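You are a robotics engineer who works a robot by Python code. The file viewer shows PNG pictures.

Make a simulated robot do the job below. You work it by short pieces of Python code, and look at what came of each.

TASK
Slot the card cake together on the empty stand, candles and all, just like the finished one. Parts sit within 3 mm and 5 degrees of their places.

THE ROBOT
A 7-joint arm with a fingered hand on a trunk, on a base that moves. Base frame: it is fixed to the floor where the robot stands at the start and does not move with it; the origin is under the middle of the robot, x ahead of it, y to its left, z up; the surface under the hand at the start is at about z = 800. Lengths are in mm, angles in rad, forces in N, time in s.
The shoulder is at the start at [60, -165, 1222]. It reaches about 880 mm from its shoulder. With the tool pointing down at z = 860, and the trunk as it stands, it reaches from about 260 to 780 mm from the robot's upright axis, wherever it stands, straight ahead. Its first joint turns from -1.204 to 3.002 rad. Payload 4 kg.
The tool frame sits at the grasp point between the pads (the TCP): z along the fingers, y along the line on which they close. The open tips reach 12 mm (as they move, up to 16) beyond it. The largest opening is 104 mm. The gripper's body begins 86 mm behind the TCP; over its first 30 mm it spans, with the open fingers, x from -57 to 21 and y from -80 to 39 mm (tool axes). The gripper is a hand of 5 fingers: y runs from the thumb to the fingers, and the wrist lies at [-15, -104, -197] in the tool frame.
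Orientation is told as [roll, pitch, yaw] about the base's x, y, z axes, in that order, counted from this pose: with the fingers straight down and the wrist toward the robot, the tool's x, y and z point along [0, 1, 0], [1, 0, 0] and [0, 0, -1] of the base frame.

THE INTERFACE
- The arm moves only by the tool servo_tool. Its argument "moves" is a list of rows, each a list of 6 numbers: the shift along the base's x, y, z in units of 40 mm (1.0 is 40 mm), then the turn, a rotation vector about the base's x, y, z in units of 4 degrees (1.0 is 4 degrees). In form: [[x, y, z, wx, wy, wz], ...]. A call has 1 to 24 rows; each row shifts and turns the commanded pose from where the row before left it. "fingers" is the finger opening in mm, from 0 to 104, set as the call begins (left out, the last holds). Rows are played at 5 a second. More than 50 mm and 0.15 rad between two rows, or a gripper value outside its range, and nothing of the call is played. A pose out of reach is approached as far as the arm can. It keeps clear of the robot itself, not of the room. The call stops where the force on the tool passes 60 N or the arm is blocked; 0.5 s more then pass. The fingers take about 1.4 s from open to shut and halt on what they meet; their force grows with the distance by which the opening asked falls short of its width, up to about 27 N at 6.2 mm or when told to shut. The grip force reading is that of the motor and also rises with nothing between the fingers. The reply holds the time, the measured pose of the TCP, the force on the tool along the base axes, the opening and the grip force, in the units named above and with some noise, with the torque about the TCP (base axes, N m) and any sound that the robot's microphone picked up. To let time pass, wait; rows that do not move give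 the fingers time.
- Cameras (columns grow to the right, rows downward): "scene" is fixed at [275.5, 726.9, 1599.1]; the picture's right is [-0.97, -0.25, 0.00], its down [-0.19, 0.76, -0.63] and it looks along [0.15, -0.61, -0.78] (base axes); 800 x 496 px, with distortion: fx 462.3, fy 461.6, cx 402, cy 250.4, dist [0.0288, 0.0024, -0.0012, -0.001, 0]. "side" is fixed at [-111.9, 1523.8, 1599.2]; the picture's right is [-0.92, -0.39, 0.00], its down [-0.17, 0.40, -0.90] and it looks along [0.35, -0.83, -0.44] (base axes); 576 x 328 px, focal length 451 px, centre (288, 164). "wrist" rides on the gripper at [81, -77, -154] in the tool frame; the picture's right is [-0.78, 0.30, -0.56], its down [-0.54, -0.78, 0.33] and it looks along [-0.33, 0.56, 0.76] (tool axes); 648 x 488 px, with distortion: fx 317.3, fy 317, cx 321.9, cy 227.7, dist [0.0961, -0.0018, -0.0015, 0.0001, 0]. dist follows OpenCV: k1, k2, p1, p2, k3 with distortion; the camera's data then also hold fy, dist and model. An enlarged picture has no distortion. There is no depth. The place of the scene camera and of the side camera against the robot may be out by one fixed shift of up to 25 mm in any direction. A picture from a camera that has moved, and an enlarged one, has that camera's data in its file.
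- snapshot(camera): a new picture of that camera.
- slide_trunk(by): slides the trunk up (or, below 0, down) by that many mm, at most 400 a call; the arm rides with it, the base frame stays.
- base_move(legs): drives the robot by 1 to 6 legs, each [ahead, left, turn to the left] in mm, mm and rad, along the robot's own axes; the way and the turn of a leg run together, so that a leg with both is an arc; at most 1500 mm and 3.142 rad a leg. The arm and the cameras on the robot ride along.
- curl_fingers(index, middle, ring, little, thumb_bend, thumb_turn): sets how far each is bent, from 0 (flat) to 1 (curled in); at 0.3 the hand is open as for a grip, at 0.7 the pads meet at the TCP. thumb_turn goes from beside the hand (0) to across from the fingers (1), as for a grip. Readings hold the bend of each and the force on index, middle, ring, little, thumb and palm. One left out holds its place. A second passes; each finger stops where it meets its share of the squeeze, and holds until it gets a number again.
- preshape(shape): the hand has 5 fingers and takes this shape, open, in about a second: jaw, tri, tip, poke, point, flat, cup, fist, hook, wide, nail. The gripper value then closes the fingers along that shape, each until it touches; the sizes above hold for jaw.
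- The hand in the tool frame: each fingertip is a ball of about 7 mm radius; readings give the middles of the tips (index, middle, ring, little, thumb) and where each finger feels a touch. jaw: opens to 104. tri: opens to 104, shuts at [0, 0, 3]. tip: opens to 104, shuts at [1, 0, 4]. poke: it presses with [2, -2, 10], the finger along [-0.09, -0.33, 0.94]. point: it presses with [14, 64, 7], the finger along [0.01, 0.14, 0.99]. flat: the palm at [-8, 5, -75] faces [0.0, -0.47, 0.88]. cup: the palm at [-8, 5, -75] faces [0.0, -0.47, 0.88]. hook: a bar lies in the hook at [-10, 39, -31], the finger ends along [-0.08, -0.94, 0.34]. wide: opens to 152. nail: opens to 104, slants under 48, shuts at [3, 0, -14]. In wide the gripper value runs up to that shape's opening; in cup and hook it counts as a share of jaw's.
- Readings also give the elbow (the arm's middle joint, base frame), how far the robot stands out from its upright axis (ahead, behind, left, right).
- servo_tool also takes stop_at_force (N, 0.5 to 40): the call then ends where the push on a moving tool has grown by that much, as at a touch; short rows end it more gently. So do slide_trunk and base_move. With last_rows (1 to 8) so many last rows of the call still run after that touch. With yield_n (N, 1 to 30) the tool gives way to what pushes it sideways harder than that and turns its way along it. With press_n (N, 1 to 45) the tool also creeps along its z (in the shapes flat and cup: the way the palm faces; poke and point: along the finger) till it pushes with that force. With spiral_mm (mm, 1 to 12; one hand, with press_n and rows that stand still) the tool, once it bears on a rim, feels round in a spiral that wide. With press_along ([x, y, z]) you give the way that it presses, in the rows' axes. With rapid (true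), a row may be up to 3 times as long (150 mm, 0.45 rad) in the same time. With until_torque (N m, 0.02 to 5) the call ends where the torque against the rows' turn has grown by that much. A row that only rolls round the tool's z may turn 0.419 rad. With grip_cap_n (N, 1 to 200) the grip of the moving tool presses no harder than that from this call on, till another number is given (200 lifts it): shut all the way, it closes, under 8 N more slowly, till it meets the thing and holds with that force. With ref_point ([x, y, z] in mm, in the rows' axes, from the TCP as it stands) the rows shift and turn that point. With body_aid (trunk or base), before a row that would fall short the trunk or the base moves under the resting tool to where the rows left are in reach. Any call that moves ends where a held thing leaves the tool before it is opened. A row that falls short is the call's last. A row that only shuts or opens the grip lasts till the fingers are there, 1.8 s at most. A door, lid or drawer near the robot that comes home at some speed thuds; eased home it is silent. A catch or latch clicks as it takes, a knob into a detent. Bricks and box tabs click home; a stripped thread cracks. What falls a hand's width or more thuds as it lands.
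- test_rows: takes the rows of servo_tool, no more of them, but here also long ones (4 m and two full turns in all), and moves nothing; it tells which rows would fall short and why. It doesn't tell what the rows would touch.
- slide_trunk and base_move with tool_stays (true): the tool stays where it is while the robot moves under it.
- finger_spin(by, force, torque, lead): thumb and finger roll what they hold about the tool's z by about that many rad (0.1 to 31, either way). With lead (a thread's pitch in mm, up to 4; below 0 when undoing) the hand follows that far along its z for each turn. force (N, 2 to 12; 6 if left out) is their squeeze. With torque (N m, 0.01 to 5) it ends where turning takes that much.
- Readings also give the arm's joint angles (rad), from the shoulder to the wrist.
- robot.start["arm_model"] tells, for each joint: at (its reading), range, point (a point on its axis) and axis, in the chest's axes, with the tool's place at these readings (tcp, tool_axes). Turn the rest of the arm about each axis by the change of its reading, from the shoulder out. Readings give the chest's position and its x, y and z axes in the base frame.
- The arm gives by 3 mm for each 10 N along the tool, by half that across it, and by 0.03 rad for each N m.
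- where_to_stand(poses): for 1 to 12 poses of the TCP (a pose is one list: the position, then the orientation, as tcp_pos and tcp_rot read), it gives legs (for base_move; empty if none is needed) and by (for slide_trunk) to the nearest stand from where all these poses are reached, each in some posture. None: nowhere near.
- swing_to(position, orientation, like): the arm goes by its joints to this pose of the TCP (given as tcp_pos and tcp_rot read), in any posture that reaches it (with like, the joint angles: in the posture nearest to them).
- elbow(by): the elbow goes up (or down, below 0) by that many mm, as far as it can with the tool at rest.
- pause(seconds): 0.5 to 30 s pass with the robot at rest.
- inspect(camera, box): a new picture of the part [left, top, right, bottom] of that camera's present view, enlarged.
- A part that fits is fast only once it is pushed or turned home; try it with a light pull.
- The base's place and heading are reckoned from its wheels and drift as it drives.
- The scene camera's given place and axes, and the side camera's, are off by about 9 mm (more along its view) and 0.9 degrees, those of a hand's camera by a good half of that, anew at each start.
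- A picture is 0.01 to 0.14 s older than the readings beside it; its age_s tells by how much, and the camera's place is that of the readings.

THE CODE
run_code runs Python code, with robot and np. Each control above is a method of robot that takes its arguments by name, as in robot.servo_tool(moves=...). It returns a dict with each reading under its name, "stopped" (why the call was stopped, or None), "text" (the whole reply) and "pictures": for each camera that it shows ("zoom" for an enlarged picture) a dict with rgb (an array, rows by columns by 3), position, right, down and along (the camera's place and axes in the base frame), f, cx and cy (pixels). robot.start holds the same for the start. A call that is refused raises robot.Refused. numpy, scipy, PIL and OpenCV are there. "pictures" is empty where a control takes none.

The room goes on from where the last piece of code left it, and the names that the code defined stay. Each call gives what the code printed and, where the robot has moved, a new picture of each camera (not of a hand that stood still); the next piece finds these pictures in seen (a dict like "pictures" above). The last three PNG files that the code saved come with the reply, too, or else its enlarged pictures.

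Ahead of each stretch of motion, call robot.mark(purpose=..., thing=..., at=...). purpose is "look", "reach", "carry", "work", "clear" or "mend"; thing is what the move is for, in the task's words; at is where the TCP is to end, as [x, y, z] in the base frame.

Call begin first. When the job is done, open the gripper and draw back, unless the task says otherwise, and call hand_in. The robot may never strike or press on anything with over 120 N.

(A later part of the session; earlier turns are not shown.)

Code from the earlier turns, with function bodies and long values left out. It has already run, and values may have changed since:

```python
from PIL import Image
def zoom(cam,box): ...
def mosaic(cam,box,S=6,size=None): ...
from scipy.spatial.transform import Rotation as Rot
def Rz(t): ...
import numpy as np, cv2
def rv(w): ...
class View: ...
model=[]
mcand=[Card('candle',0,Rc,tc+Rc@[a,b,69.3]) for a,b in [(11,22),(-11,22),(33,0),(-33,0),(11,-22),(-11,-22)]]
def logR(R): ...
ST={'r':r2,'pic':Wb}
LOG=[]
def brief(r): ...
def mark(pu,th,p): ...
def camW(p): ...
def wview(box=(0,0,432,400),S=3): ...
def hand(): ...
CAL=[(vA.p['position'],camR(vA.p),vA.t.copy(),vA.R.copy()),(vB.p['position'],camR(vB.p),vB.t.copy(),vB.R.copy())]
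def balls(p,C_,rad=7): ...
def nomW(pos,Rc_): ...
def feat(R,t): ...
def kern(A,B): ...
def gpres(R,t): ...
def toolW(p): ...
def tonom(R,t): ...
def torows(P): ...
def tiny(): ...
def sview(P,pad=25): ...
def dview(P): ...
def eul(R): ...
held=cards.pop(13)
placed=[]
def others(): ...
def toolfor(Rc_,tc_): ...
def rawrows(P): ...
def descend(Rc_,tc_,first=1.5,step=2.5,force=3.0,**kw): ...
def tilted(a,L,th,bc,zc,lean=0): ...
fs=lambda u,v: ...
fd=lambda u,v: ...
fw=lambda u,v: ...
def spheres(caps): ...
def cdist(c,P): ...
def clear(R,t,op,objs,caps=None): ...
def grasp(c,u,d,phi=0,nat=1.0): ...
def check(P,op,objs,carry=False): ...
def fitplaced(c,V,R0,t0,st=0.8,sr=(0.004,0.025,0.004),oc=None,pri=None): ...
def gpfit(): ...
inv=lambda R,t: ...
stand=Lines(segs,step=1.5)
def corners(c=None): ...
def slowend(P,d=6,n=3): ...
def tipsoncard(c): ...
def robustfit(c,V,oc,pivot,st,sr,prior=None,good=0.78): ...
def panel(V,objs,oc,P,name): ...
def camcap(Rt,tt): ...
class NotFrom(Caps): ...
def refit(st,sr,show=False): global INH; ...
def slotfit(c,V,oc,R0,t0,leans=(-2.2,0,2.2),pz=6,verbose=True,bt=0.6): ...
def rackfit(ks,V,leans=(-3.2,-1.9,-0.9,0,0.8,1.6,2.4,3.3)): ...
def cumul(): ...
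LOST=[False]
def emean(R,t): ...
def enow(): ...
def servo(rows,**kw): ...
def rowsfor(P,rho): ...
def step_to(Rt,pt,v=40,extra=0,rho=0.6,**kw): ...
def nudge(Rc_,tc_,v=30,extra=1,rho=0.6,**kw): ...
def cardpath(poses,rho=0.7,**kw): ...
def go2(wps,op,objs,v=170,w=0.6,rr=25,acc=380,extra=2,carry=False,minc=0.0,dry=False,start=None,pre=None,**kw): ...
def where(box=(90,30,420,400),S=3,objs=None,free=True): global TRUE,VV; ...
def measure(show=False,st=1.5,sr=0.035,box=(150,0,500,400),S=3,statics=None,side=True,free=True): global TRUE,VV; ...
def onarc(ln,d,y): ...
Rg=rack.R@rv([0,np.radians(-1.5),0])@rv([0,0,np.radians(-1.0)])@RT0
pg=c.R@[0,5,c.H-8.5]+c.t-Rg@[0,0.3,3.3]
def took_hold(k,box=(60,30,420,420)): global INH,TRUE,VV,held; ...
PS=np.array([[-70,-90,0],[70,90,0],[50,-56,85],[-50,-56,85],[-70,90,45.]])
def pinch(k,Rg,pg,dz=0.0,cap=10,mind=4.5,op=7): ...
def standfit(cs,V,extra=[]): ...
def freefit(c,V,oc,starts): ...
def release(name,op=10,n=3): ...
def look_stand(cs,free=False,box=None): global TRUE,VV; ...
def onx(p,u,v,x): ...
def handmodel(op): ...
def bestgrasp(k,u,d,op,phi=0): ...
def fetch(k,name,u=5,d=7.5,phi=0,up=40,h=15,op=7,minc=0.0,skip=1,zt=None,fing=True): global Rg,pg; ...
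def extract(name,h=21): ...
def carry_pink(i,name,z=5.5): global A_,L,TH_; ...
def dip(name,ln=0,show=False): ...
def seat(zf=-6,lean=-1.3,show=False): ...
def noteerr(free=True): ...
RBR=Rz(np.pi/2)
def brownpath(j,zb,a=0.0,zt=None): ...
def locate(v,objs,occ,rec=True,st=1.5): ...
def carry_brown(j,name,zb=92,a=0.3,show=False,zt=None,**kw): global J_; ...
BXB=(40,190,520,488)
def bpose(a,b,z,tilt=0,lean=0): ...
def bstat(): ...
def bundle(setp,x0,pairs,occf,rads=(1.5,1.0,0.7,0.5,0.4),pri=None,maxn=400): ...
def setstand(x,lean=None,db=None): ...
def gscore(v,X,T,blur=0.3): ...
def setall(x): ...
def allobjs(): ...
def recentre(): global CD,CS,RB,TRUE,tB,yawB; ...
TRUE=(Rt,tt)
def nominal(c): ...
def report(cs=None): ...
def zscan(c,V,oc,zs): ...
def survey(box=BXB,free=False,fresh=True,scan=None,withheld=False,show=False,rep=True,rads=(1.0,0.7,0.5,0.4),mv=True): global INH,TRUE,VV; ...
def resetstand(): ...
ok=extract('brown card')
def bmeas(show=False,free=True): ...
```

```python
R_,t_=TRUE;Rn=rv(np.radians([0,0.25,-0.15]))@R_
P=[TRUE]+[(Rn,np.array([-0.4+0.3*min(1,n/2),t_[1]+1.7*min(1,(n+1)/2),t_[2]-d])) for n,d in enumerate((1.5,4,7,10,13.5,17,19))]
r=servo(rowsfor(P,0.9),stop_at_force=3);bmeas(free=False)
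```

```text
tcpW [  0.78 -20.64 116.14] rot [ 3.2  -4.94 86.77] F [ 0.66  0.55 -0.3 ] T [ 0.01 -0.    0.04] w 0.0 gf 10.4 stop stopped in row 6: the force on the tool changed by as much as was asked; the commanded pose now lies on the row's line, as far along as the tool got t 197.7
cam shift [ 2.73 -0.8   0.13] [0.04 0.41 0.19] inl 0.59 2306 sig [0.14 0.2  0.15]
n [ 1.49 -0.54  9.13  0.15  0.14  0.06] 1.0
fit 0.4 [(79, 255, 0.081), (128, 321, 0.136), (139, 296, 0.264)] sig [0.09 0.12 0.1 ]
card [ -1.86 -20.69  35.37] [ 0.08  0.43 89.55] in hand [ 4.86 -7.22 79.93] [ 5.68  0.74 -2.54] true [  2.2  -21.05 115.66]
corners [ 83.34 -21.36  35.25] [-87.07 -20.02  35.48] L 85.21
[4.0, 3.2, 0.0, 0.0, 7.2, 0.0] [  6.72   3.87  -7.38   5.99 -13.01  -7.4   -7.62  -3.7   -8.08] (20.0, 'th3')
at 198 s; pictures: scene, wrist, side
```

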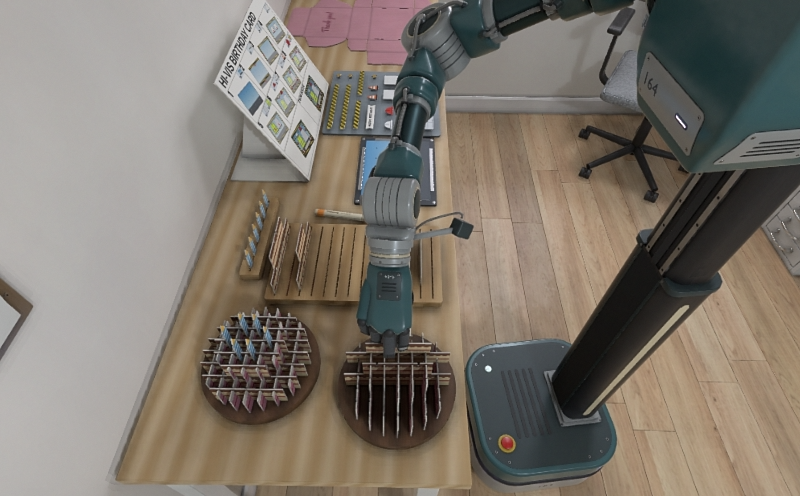

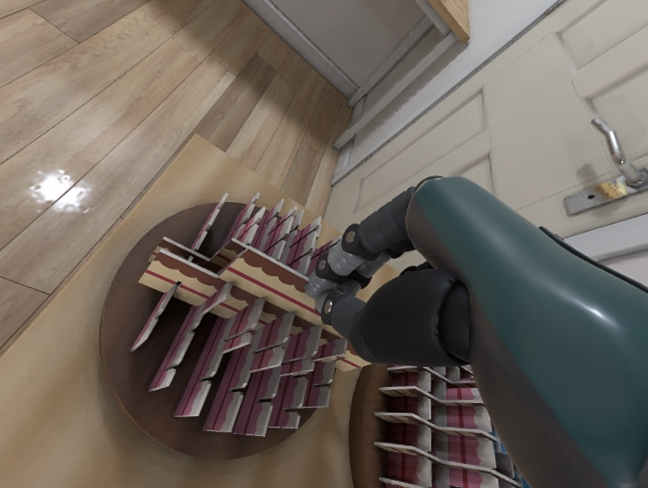

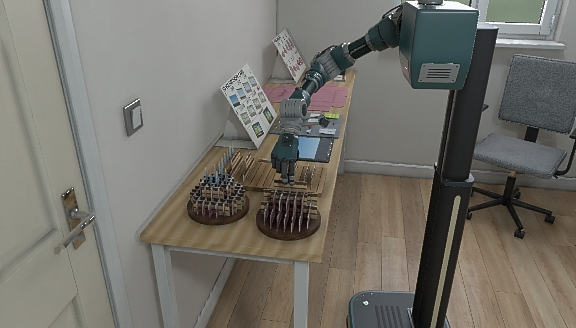

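```python
Image.fromarray(VV[0].p['rgb']).save('w65.png')
vs=sview(PS);vd=dview(PS)
Image.fromarray(vs.p['rgb']).save('s65.png');Image.fromarray(vd.p['rgb']).resize((1152,656),Image.LANCZOS).save('d65.png')
print(ST['r']['fingertips'],ST['r']['text'])
```

```text
[[8.4, 3.4, 4.0], [-10.2, 6.1, 2.7], [-24.5, -3.6, -66.3], [-38.7, -6.4, -71.7], [0.3, -0.1, 1.6]] clock: 197.7
tcp_pos: [349.2, 390.0, 934.4]
tcp_rot: [-0.017, -0.089, 1.766]
contact_force: [0.5, 0.7, -0.3]
ft_torque: [0.01, 0.0, 0.04]
width: 0.0
grip_force: 10.4
shape: tri
bend: [0.7, 0.71, 1.0, 1.0, 0.72, 1.0]
finger forces: [4.0, 3.2, 0.0, 0.0, 7.2, 0.0]
fingertips: [[8.4, 3.4, 4.0], [-10.2, 6.1, 2.7], [-24.5, -3.6, -66.3], [-38.7, -6.4, -71.7], [0.3, -0.1, 1.6]]
touch: [[8.3, 3.3, 3.7], [-10.1, 4.3, 1.9], -, -, [-0.9, 2.0, 1.1]]
joint angles: [0.974, 0.445, -1.559, 1.667, 1.134, -0.66, -0.223]
elbow: [383.9, -39.4, 1193.7]
joints allow a turn about the tool's z of: [2.269, -2.793]
trunk travel left (down, up): [-865.0, 45.0]
robot x, y, heading: [-26.1, 125.5, 0.348]
stands out: [502.0, 240.0, 240.0, 357.0]
chest position: [-17.3, 125.9, 1370.7]
chest axes: [[0.9393, 0.3432, -0.0026], [-0.3432, 0.9393, 0.0017], [0.0031, -0.0007, 1.0]]
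stopped in row 6: the force on the tool changed by as much as was asked; the commanded pose now lies on the row's line, as far along as the tool got
at 198 s; pictures: w65.png, s65.png, d65.png
```

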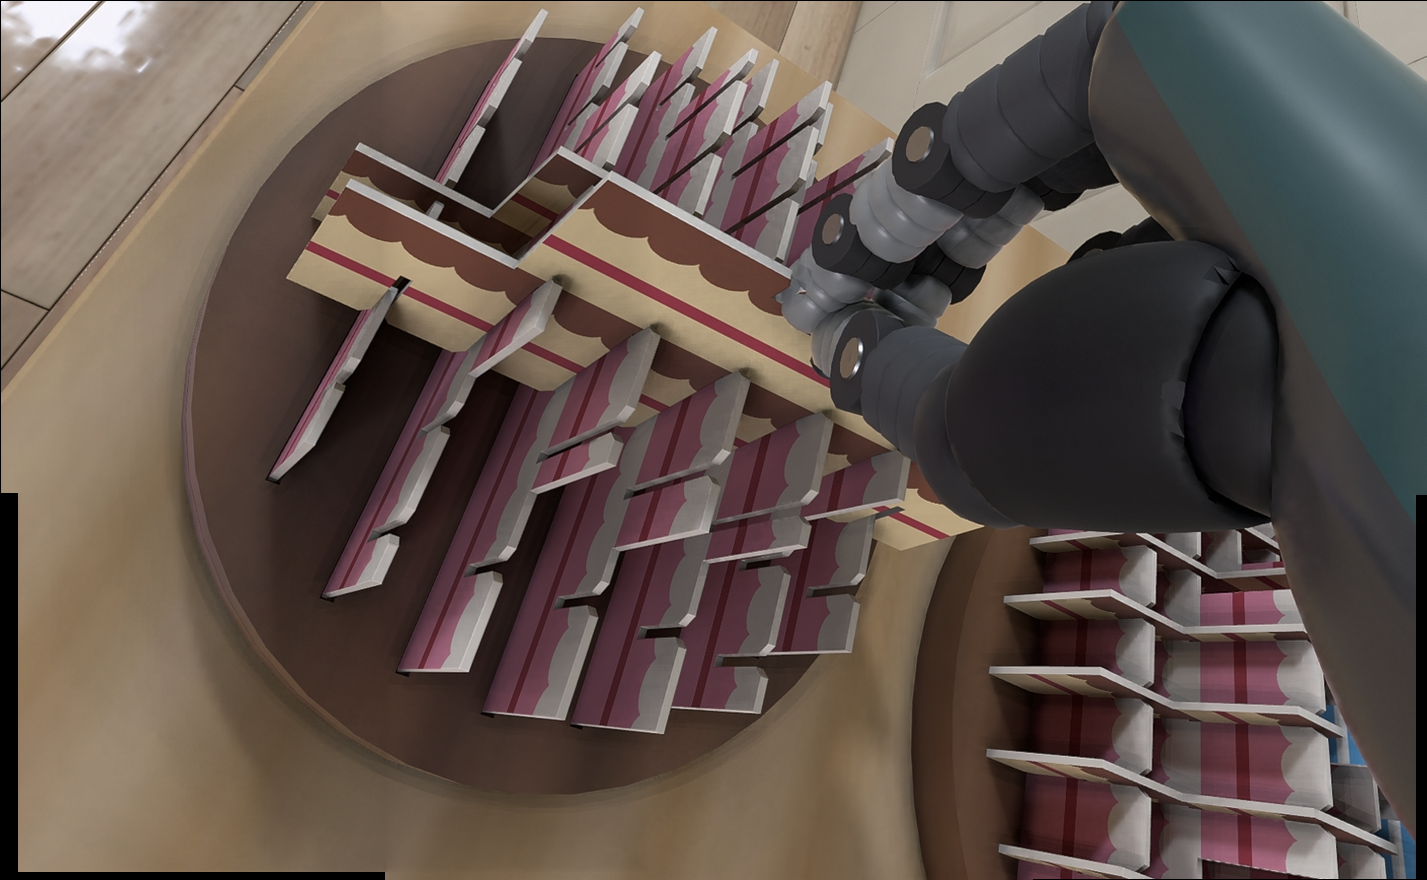

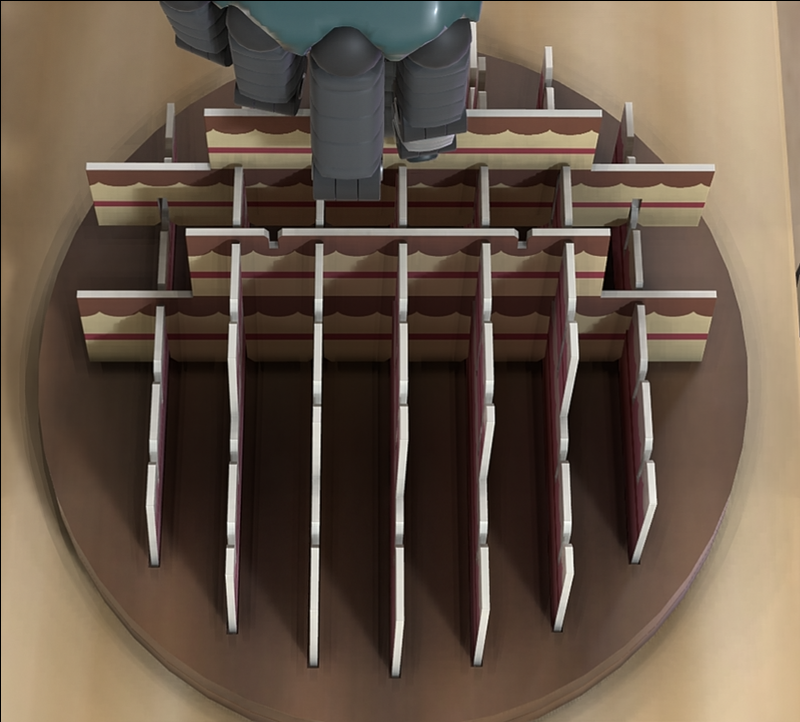

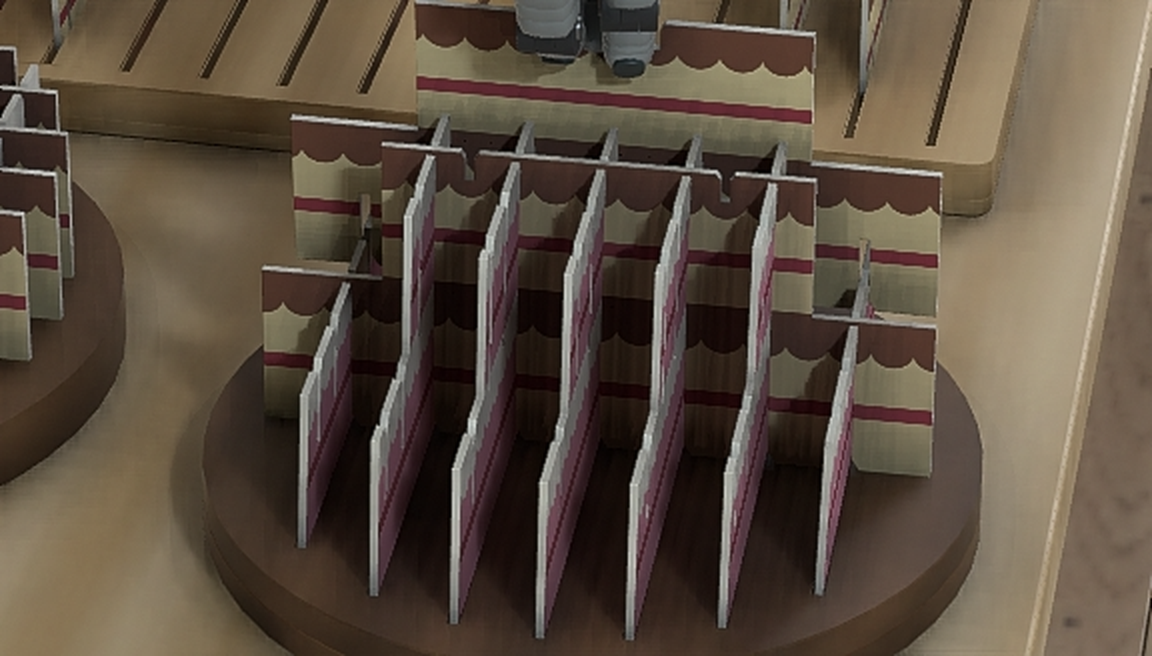

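```python
CAL.pop();gpfit()
pinks=[c for c in placed if c.kind=='pink'];b0=placed[7]
VV=[wview(BXB,3),vs,vd];vd.wt=0.5;vw=VV[0];hc=hand()
def setlat(x):
    setstand(x,lean=[x[3]]*7)
    b0.R=stand.R@Rz(np.pi/2);b0.t=stand.R@[x[4],0,-0.4]+stand.t
out=[]
held.R,held.t=Rz(np.pi/2),np.array([-1,-22,27.])
for st_ in ([0,0,0,-0.5,-0.6],[0,0,0,-1.5,-1.2],[0,0,0,-2,-1.6],[-0.5,0,0,-1.2,-1]):
    x,f,g,s=bundle(setlat,st_,[(v,o) for v in (vs,vd) for o in [stand]+placed],lambda:placed+[held,hc]+model,rads=(1.0,0.7,0.5,0.4),maxn=100)
    print(x,round(f,2));out.append((f,x))
setlat(max(out,key=lambda o:o[0])[1])
held.pos=-1;zscan(held,[vs,vd],placed+[hc],np.arange(18,42,1.));held.t[0]=-1.5
print(robustfit(held,[vs,vd],placed+[hc],held.t+[0,0,40],0.8,[0.01,0.015,0.005])[:2],held.t,np.degrees(Rot.from_matrix(held.R).as_euler('xyz')))
placed.append(held);held.zmin=1.0
LOST[0]=True;survey(fresh=False,show=True,mv=False)
print(np.array(ST['r']['fingertips'])[[0,1,4]]@TRUE[0].T+TRUE[1], held.R@[0,0,85]+held.t)
for l in LOG[-6:]: print(l['touch'],l['fingertips'][0],l['fingertips'][1],l['fingertips'][4],l['tcp_pos'])
```

```text
[ 0.28  0.22  0.52 -0.44 -1.21] 0.38
[-0.29  0.27 -0.18 -1.24 -0.56] 0.58
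[-0.42  0.27 -0.28 -1.23 -0.42] 0.59
[-0.39  0.27 -0.23 -1.19 -0.47] 0.59
z [(0.65, np.float64(20.0)), (0.62, np.float64(34.0)), (0.62, np.float64(21.0))]
(0.4722222222222222, [(122, 279, 0.111), (116, 225, 0.234)]) [ -1.77 -24.85  18.51] [ 0.35  0.14 89.5 ]
cam shift [ 0.44 -0.31 -1.35] [0.08 0.01 0.02] inl 0.66 2516 sig [0.12 0.18 0.12]
survey 0.71 stand [-0.39  0.27  0.  ] [ 0.    0.   -0.23]
n [-0.94  0.53 -0.65 -0.08 -0.4  -0.16] 1.0
true [  1.26 -20.51 115.01] [ 3.18 -4.9  86.79]
pink -3 d [0.5 0.2 0.3] rot [ 0.2 -2.   0.2]
pink 3 d [0.3 0.5 0.2] rot [ 0.3 -1.9  0.2]
pink 2 d [0.1 0.1 0.2] rot [-0.  -1.2  0.1]
pink 1 d [ 0.2  0.1 -0. ] rot [-0.1 -1.2  0.1]
pink 0 d [0.2 0.1 0. ] rot [-0.1 -1.3  0.1]
pink -1 d [ 0.2  0.1 -0. ] rot [-0.  -1.2  0.1]
pink -2 d [0.3 0.2 0.1] rot [ 0.1 -1.2  0.1]
brown 0 d [-0.4  0.1  0.5] rot [-0.1 -0.1 -0. ]
brown -1 d [-1.2 -3.3 18.9] rot [-0.3  0.1 -0.1]
[[ -6.86 -16.31 111.2 ]
 [ 11.83 -14.77 113.05]
 [  0.99 -20.45 113.41]] [ -1.48 -24.63 103.42]
[[10.4, 0.7, 3.8], [-9.6, 0.8, 3.3], None, None, [-0.5, -0.4, 3.1]] [10.4, 6.1, 3.2] [-9.0, 6.0, 3.0] [-0.4, -5.9, 3.1] [475.7, 162.3, 885.1]
[[8.8, 0.2, 4.7], [-10.2, 1.5, 3.5], None, None, [0.3, -0.8, 3.2]] [9.4, 5.0, 3.5] [-8.6, 6.9, 3.7] [-1.2, -6.0, 3.2] [476.0, 164.8, 907.4]
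[[8.9, 1.1, 4.4], [-8.8, 1.4, 3.1], None, None, [0.1, -0.9, 2.2]] [8.0, 5.1, 4.1] [-9.0, 6.3, 3.4] [-0.2, -5.9, 2.9] [346.5, 390.3, 990.1]
[[7.8, 1.2, 3.7], [-8.4, 1.2, 2.7], None, None, [-1.2, -1.0, 3.0]] [8.0, 5.1, 4.1] [-9.0, 6.3, 3.4] [-0.2, -5.9, 2.9] [348.3, 389.1, 985.9]
[[7.8, 1.0, 3.8], [-9.3, 0.6, 2.8], None, None, [-0.1, -0.9, 3.4]] [8.0, 5.1, 4.1] [-9.0, 6.3, 3.4] [-0.8, -6.0, 3.1] [348.1, 387.2, 945.0]
[[8.3, 3.3, 3.7], [-10.1, 4.3, 1.9], None, None, [-0.9, 2.0, 1.1]] [8.4, 3.4, 4.0] [-10.2, 6.1, 2.7] [0.3, -0.1, 1.6] [349.2, 390.0, 934.4]
at 198 s; pictures: sv80.png
```

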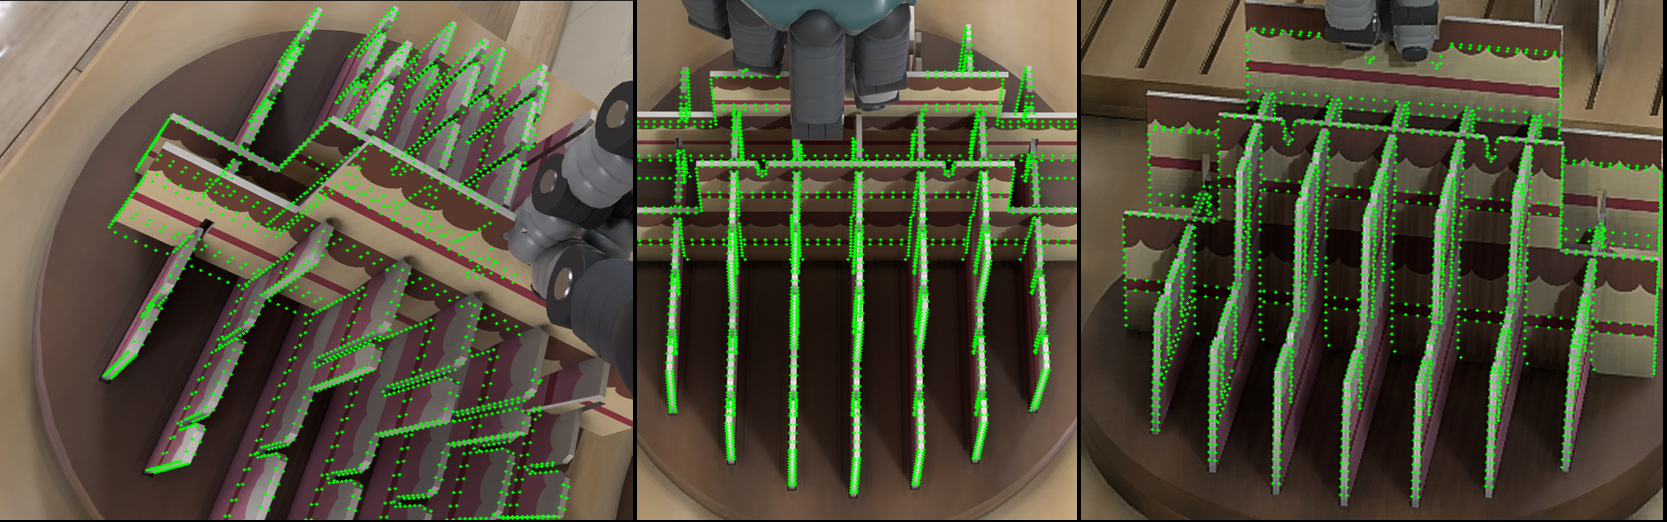

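```python
held.R,held.t=Rz(np.pi/2),np.array([-1.2,-22,34.5]);oc=[c for c in placed if c is not held]+[hand()]
print(robustfit(held,VV,oc,held.t+[0,0,40],1.0,[0.01,0.015,0.005])[:2],held.t,np.degrees(Rot.from_matrix(held.R).as_euler('xyz')))
T=np.array(ST['r']['fingertips'])[[0,1,4]]@TRUE[0].T+TRUE[1];print((T-held.t)@held.R-[0,0,85])
z1=zoom('wrist',[270,250,378,331]);z2=zoom('side',[265,160,313,187])
Image.fromarray(z1['rgb']).resize((1296,976),Image.LANCZOS).save('w66.png');Image.fromarray(z2['rgb']).resize((1152,656),Image.LANCZOS).save('d66.png')
```

```text
(0.7665505226480837, [(202, 244, 0.041), (266, 342, 0.058), (192, 275, 0.211)]) [ -1.6  -26.37  32.56] [-0.41  5.85 89.76]
[[  1.98   4.73  -5.71]
 [  3.4  -13.97  -3.85]
 [ -2.33  -3.15  -3.99]]
at 198 s; pictures: w66.png, d66.png
```

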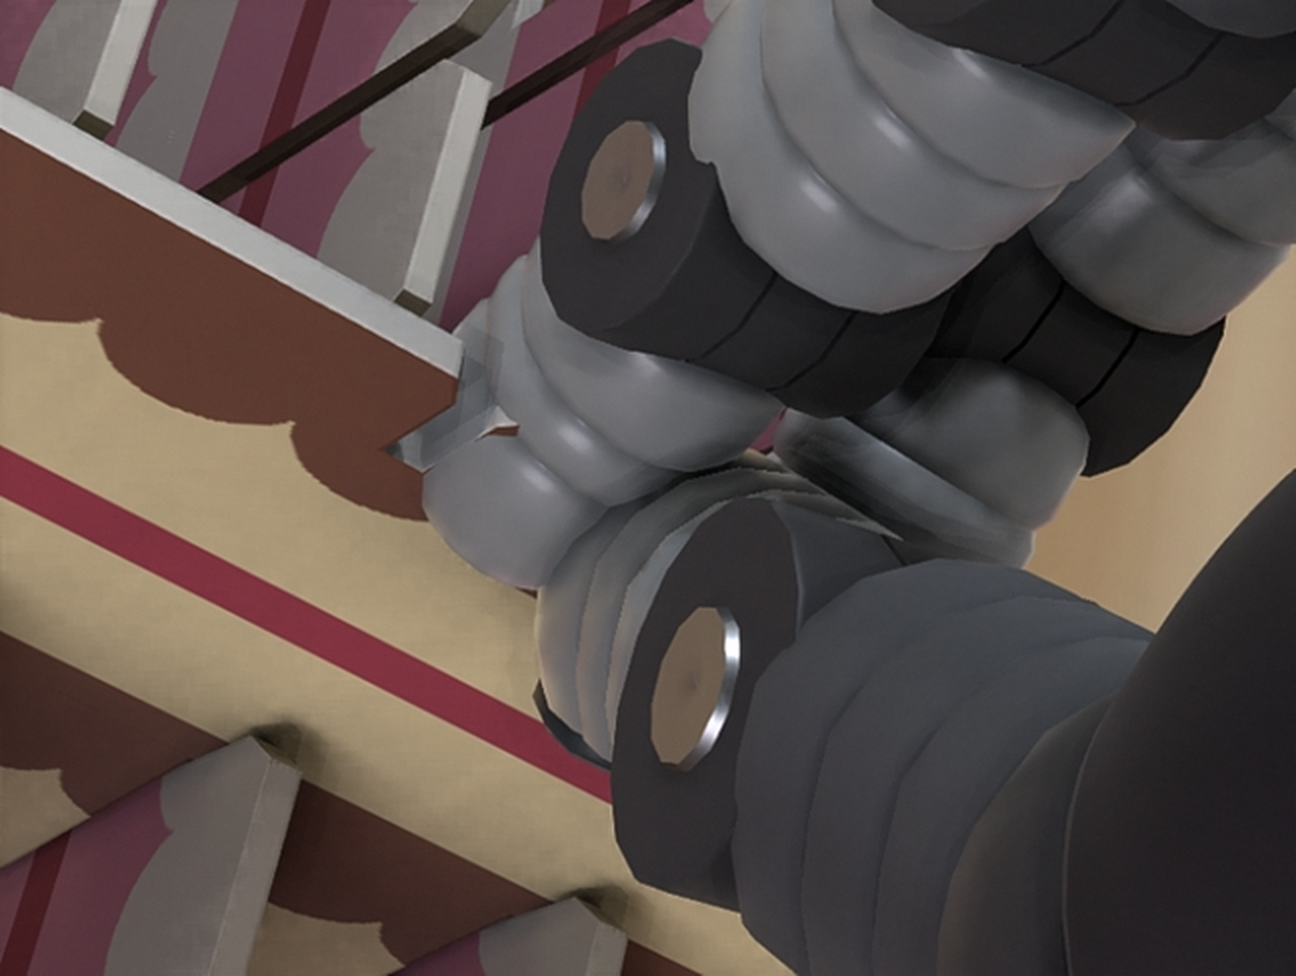

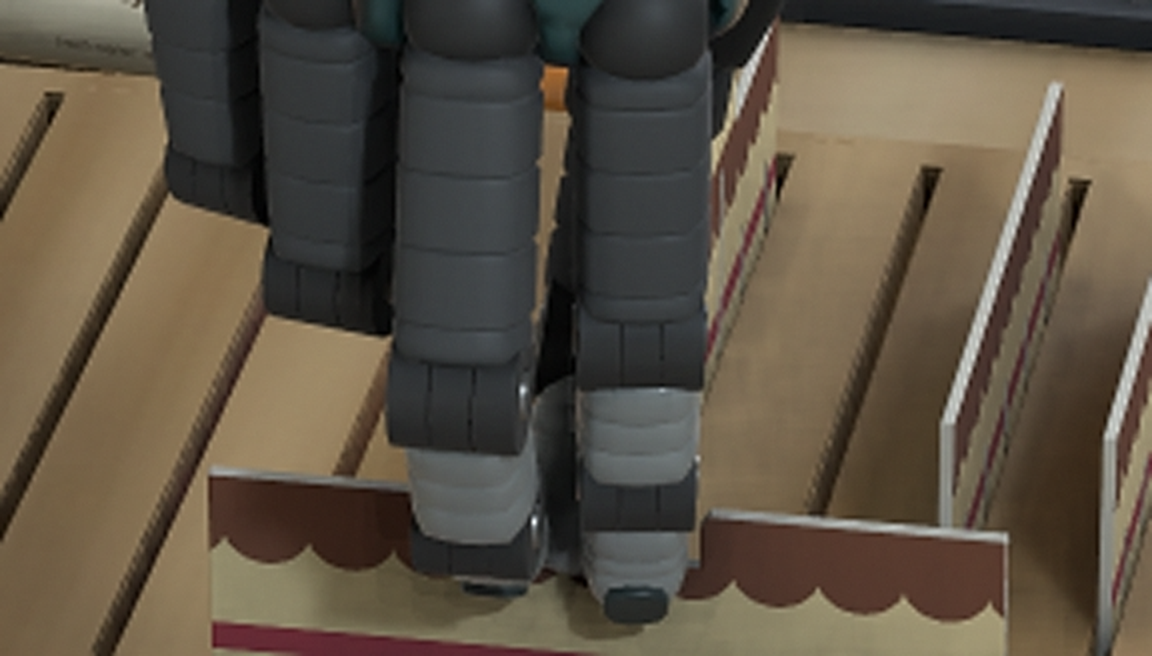

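```python
mark('clear','brown card',TRUE[1])
r=servo([[0]*6]*3,fingers=9);print(r['fingertips'],r['finger forces'],[l for l in r['text'].split('\n') if 'sound' in l or 'heard' in l])
```

```text
tcpW [ -1.1  -20.67 114.73] rot [ 3.31 -4.8  86.76] F [0.12 0.07 0.1 ] T [ 0.   -0.02  0.01] w 7.2 gf 0.0 stop None t 199.2
[[9.1, 10.8, 4.1], [-8.2, 11.6, 4.2], [-25.5, -6.7, -55.0], [-36.5, -7.4, -62.4], [0.0, -11.9, 2.8]] [0.0, 0.0, 0.1, 0.1, 0.0, 0.0] []
at 199 s; pictures: scene, wrist, side
```

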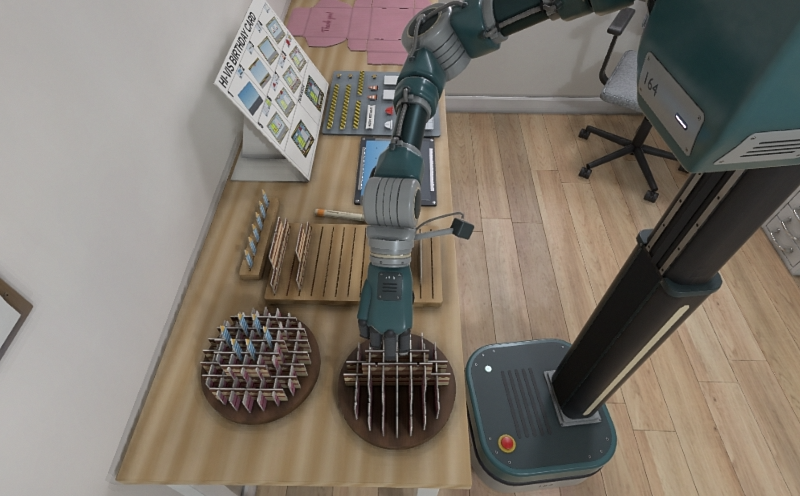

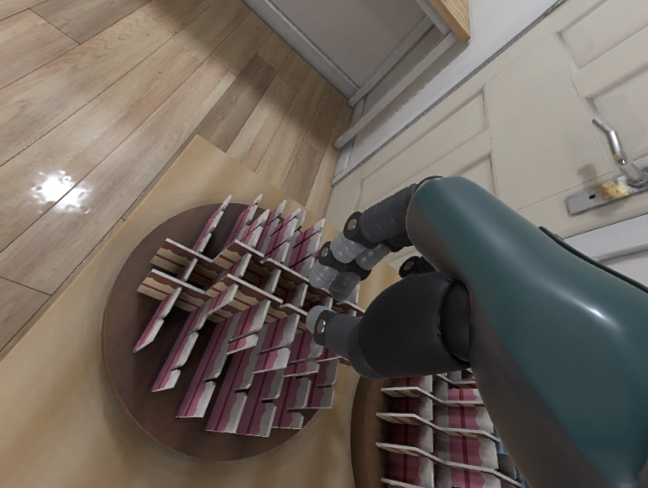

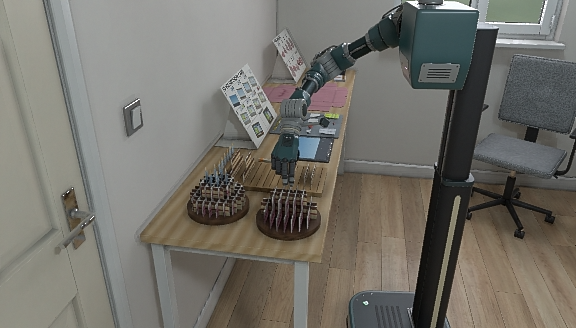

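```python
resetstand()
for c in pinks: c.R=c.R@rv([0,-0.01,0])
LOST[0]=True;survey(show=True,mv=False)
```

```text
cam shift [-1.04 -0.16 -1.34] [ 0.09 -0.42 -0.01] inl 0.64 2544 sig [0.1  0.18 0.1 ]
survey 0.74 stand [-0.39  0.27  0.  ] [ 0.    0.   -0.23]
n [-1.25  0.28 -0.48 -0.02  0.08 -0.05] 1.0
true [  0.01 -20.24 114.53] [ 3.22 -4.81 86.74]
pink -3 d [ 0.4  0.2 -0. ] rot [-0.1  0.   0.1]
pink 3 d [-0.1  0.3  0.9] rot [-0.1  0.1 -0.3]
pink 2 d [0.  0.6 0. ] rot [-0.   0.1  0.1]
pink 1 d [0.4 0.6 0.4] rot [ 0.1 -0.6  0.1]
pink 0 d [ 0.2  0.5 -0.3] rot [-0.1  0.1  0.1]
pink -1 d [ 0.3  0.5 -0.3] rot [-0.1  0.   0.2]
pink -2 d [ 0.2  0.6 -0.3] rot [0.  0.  0.1]
brown 0 d [0.1 0.6 0.2] rot [0.1 0.1 0.2]
brown -1 d [0.2 0.5 0.2] rot [0.1 0.1 0.2]
at 199 s; pictures: sv81.png
```

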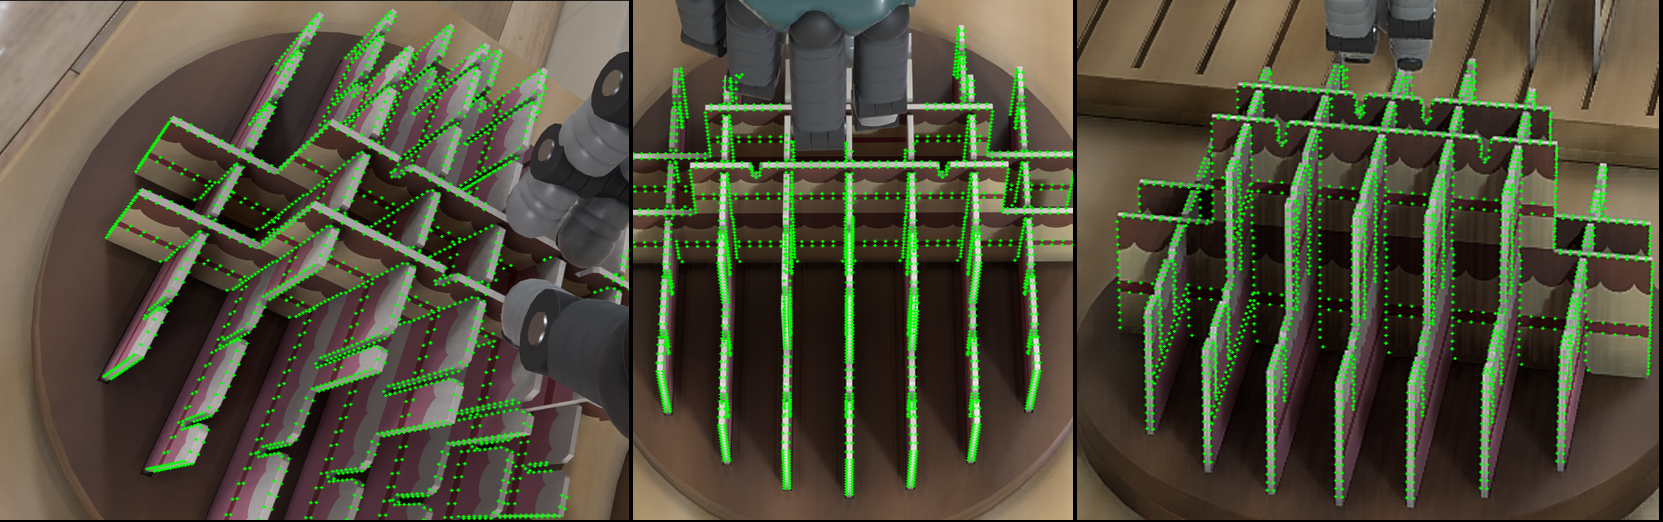

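```python
def latcentre():
    ps=[c for c in placed if c.kind=='pink'];bs=[c for c in placed if c.kind=='brown']
    a=np.median([(c.R@[0,0,45]+c.t)[0]-22*c.pos for c in ps]);b=np.median([(c.R@[0,0,40]+c.t)[1]-22*c.pos for c in bs]+[c.t[1] for c in ps])
    y=np.median([logR(c.R@nominal(c)[0].T)[2] for c in ps+bs]);print('lattice',round(a,2),round(b,2),round(np.degrees(y),2))
    stand.R,stand.t=Rz(y),np.array([a,b,0.]);recentre();resetstand()
latcentre()
fetch(0,'brown card',u=0,d=7.5,zt=125,skip=0)
```

```text
lattice -0.18 0.76 -0.11
grasp [ 239.79 -275.59   65.62] y 0.4 (15.0, 'th2', ('brown', 2, [190.0, -274.0]))
rows 21 clear (3.9, 'mid3', ('brown', 1, [238.0, -276.0]), [240.0, -276.0, 81.0]) aim [ 239.79 -275.59   80.62] [-0.15 -5.19 -0.94]
tcpW [ 237.07 -276.48   80.92] rot [ 0.08 -5.41 -0.76] F [-0.66 -0.14 -0.2 ] T [-0.03  0.01  0.  ] w 5.8 gf 0.1 stop None t 203.9
cam shift [1.31 0.46 1.14] [0.07 0.01 0.03] inl 0.77 671 sig [0.16 0.32 0.16]
true [ 238.41 -275.79   81.94] [ 0.16 -5.41 -0.73]
n [-1.38 -0.2   1.31  0.29 -0.22  0.22] 0.5
err [-1.38 -0.2   1.31] [ 0.29 -0.22  0.22] [ 10.1  10.8 -11.2]
brown 1 fit 0.93 t [-0.01 -0.11  0.07] rot [ 0.06  1.6  -0.04] top 2.35
grasp [ 239.83 -275.61   65.57] y 0.4 (15.0, 'th2', ('brown', 2, [190.0, -274.0]))
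at 204 s; pictures: scene, wrist, side, t1.png
```

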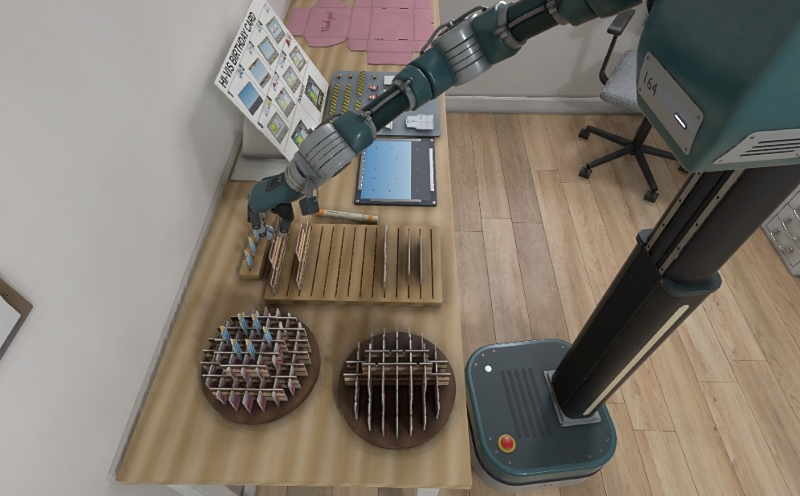

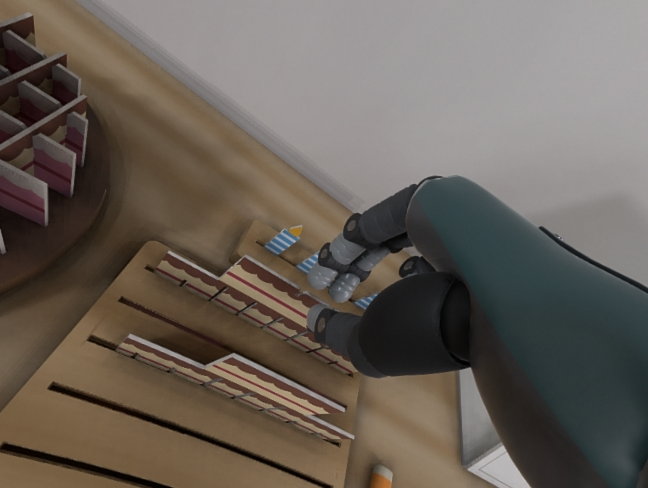

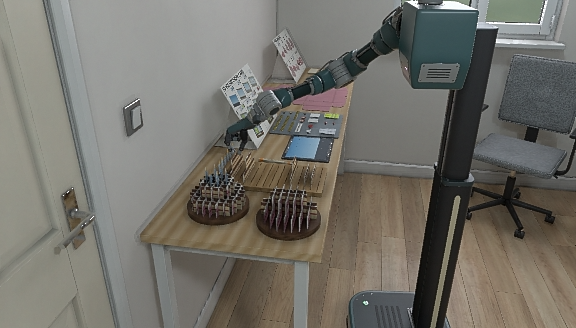

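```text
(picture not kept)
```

```python
VC0=View(mosaic('wrist',[220,190,400,330],S=6),VV[0].R.copy(),VV[0].t.copy())
ok=pinch(0,Rg,pg);print(ok)
```

```text
step [  1.42   0.18 -16.36] [-0.29  0.22 -0.22]
tcpW [ 239.62 -276.6    65.56] rot [-0.27 -5.22 -1.32] F [-0.63  1.19 -0.2 ] T [ 0.02  0.   -0.02] w 5.8 gf 0.1 stop None t 205.5
cam shift [ 0.12  0.53 -0.17] [-0.04  0.01  0.05] inl 0.79 645 sig [0.16 0.29 0.15]
true [ 239.81 -276.08   65.43] [-0.31 -5.22 -1.27]
n [-0.45 -0.54  0.26 -0.06 -0.09 -0.27] 0.0
err [-0.03 -0.48 -0.14] tips [ 6.53  7.74 -6.98  6.61 -9.16 -7.1  -7.41 -0.52 -8.04] clear (14.9, 'th2', ('brown', 2, [190.0, -274.0]))
tcpW [ 239.81 -276.68   65.64] rot [-0.28 -5.23 -1.32] F [ 0.36  0.22 -0.7 ] T [ 0.    0.04 -0.02] w 0.0 gf 10.6 stop None t 207.0
[[9.2, 5.9, 4.2], [-9.0, 4.8, 4.0]] [-0.3, -7.1, 3.1] [4.5, 4.8, 0.1, 0.0, 9.4, 0.1]
cam shift [-0.37  0.64  0.13] [-0.19 -0.11  0.11] inl 0.8 440 sig [0.18 0.45 0.22]
n [-0.38 -0.83  1.05 -0.22 -0.21 -0.21] 0.0
0.89 true [ 239.88 -276.38   66.23] card [ 238.12 -275.82  -13.84] [-0.23  1.01 -1.6 ] in hand [ 1.08 -9.21 79.55] [6.35 0.15 0.38]
tips [ 7.64  7.4  -7.45  7.77 -9.5  -7.6  -6.29 -0.89 -8.38]
True
at 207 s; pictures: scene, wrist, side, t0.png, t1.png
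```

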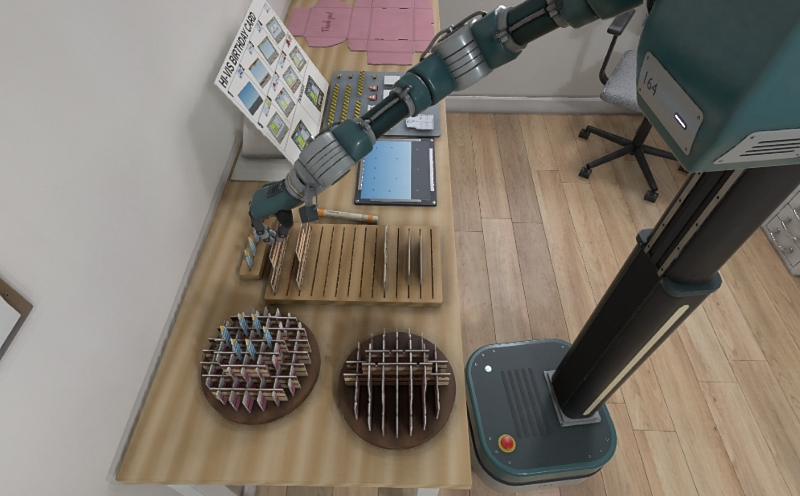

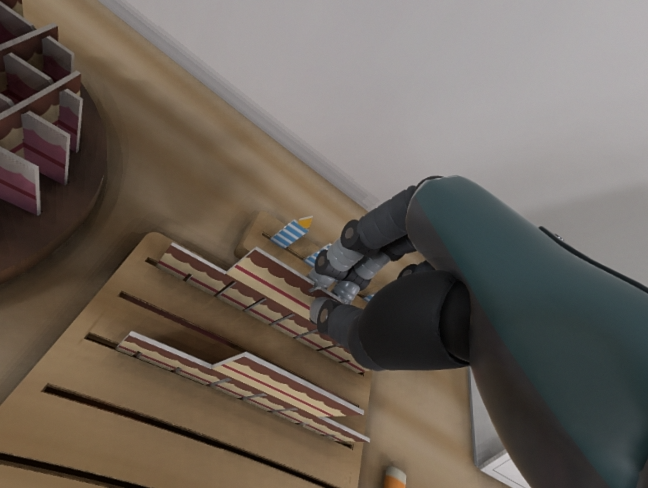

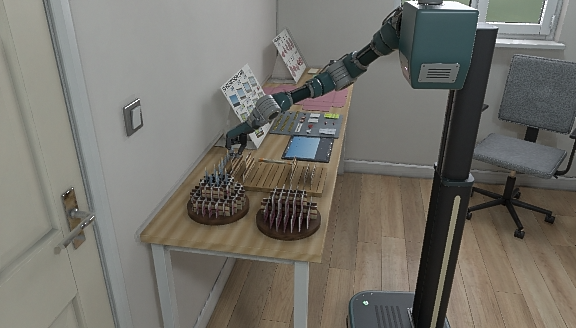

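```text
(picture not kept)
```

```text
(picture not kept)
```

```python
ok=extract('brown card');print(ok)
wps=brownpath(1,93,0.0,TRUE[1][2]+98)
P=go2(wps,0,others(),rr=[25,12],carry=True,v=175,w=0.72,acc=300,dry=True)
print(check(P[:-3],0,model+mcand,True))
```

```text
tcpW [ 239.29 -276.51   86.31] rot [-0.27 -5.14 -1.31] F [-0.85  0.32  0.4 ] T [-0.03  0.02  0.04] w 0.0 gf 9.6 stop None t 208.7
[4.4, 4.7, 0.0, 0.0, 9.2, 0.0]
cam shift [ 0.39 -0.4   0.64] [-0.07 -0.13  0.06] inl 0.8 583 sig [0.16 0.45 0.22]
n [ 0.99 -1.47  1.08 -0.09 -0.14 -0.25] 0.33
fit 0.92 [(335, 382, 0.04), (378, 392, 0.056)] sig [0.05 0.07 0.14]
card [ 238.22 -276.22    7.25] [-0.    0.96 -1.54] in hand [ 1.13 -9.24 79.48] [6.24 0.26 0.29] true [ 240.1  -277.01   87.25]
[ 7.83  7.48 -7.54  7.94 -9.42 -7.66 -6.11 -0.79 -8.43]
True
rows 22 clear (9.7, 'card', ('pink', 2, [44.0, 0.0]), [1.0, 23.0, 173.0]) aim [  0.74  22.56 173.02] [ 4.69 -5.11 90.19]
(60.8, 'card', ('pink', 0, [240.0, -42.0]), [240.0, -277.0, 115.0])
at 209 s; pictures: scene, wrist, side, t0.png
```

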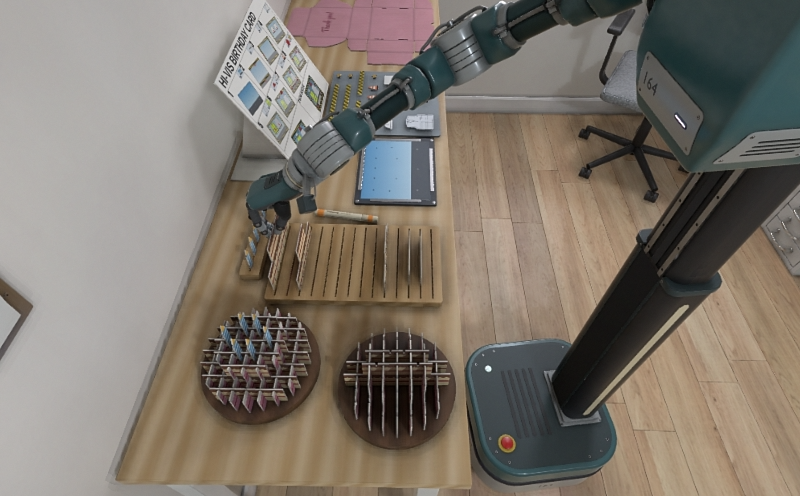

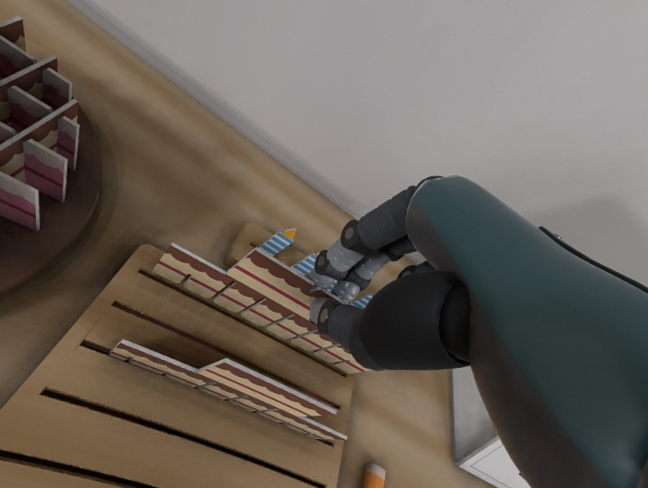

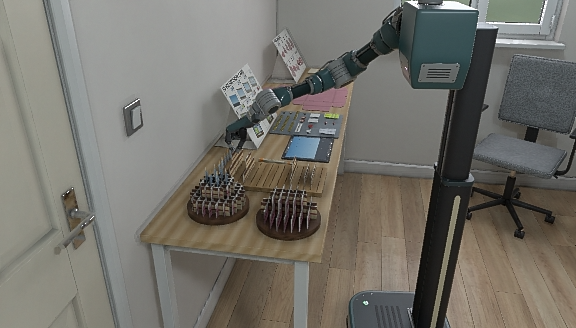

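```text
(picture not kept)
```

```python
carry_brown(1,'brown card',zb=92,a=0.0,zt=TRUE[1][2]+98)
```

```text
rows 22 clear (8.9, 'card', ('pink', 0, [0.0, 0.0]), [1.0, 23.0, 172.0]) aim [  0.74  22.56 172.02] [ 4.69 -5.11 90.19]
tcpW [  1.16  20.6  172.73] rot [ 4.71 -4.84 90.4 ] F [-0.56 -0.58 -0.2 ] T [-0.   -0.01  0.02] w 0.0 gf 10.5 stop None t 213.6
[4.6, 5.1, 0.0, 0.0, 9.6, 0.0] []
cam shift [-1.78  0.43 -1.12] [-0.05 -0.1  -0.04] inl 0.83 2881 sig [0.08 0.13 0.1 ]
n [-1.06 -1.7  -0.34 -0.21  0.07  0.17] 0.25
fit 0.86 [(333, 392, 0.057), (382, 433, 0.051), (488, 582, 0.125)] sig [0.03 0.04 0.05]
card [-1.54 20.9  91.86] [ 0.72 -0.74 92.56] in hand [ 1.51 -8.32 79.38] [ 5.29  1.05 -2.07] true [ -0.32  20.85 171.68]
corners [83.58 24.72 90.79] [-86.65  17.07  92.93] L 85.21
[ 8.5   7.67 -7.95  7.9  -9.23 -7.87 -5.78 -0.02 -8.51]
at 214 s; pictures: scene, wrist, side, t1.png
```

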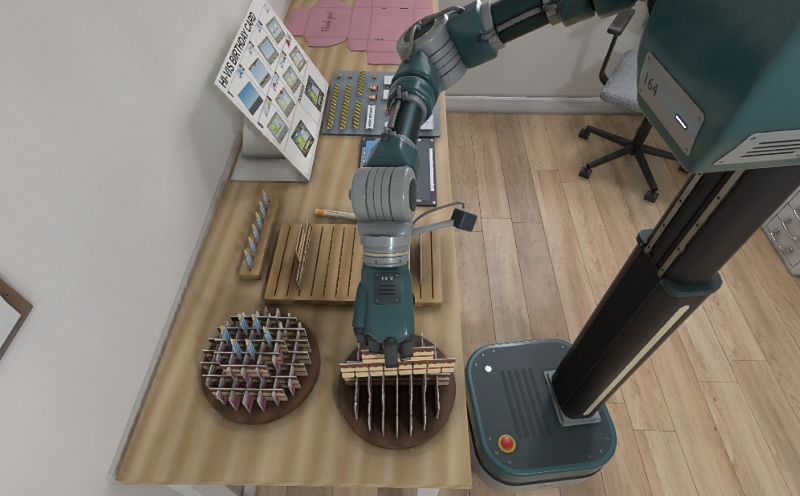

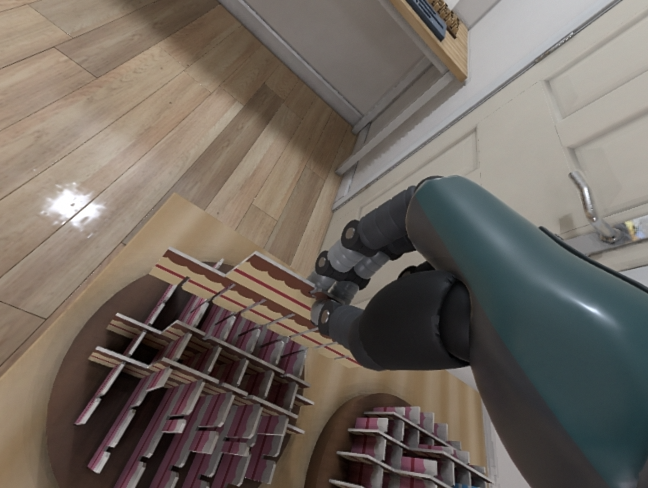

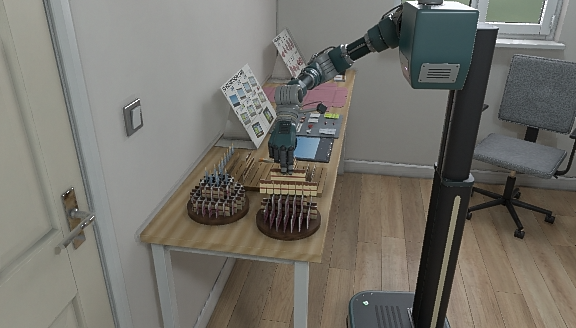

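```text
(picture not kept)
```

```python
def blend(Rt,tt,zs,fr):
    R0,t0=held.R,held.t;out=[]
    for n,z in enumerate(zs):
        f=fr[n] if n<len(fr) else 1.0
        out.append((rv(logR(Rt@R0.T)*f)@R0,np.r_[t0[:2]*(1-f)+np.array(tt[:2])*f,z]))
    return out
r=cardpath(blend(RBR,[0,22],[90.5,88.5,86.5,84.5,82,78,73,68,63,58,53,48.5,46],[0.35,0.8,1]),rho=0.7,stop_at_force=3);bmeas(free=False)
```

```text
total [  0.53   2.08 -45.85] [-0.72 -0.73 -2.57]
tcpW [  1.62  23.85 126.16] rot [ 3.44 -5.06 87.71] F [-0.17  0.15  0.9 ] T [-0.   -0.04  0.02] w 0.0 gf 9.9 stop None t 216.6
cam shift [-1.43  0.85 -1.3 ] [-0.07 -0.28 -0.03] inl 0.76 2329 sig [0.08 0.12 0.08]
n [ 0.16  0.63 -0.8  -0.04 -0.23 -0.09] 0.0
fit 0.69 [(141, 273, 0.064), (277, 338, 0.056), (294, 421, 0.254)] sig [0.05 0.05 0.07]
card [ 0.82 24.37 45.75] [ 0.15 -0.72 90.02] in hand [ 1.79 -7.56 79.07] [ 4.65  1.48 -2.24] true [  0.93  24.46 125.2 ]
corners [86.03 24.41 45.53] [-84.38  24.33  45.97] L 85.21
[5.1, 5.1, 0.0, 0.0, 10.2, 0.0] [ 8.66  7.93 -8.47  7.99 -8.96 -8.26 -5.66  0.29 -8.81] (29.8, 'th3')
at 217 s; pictures: scene, wrist, side, t0.png
```

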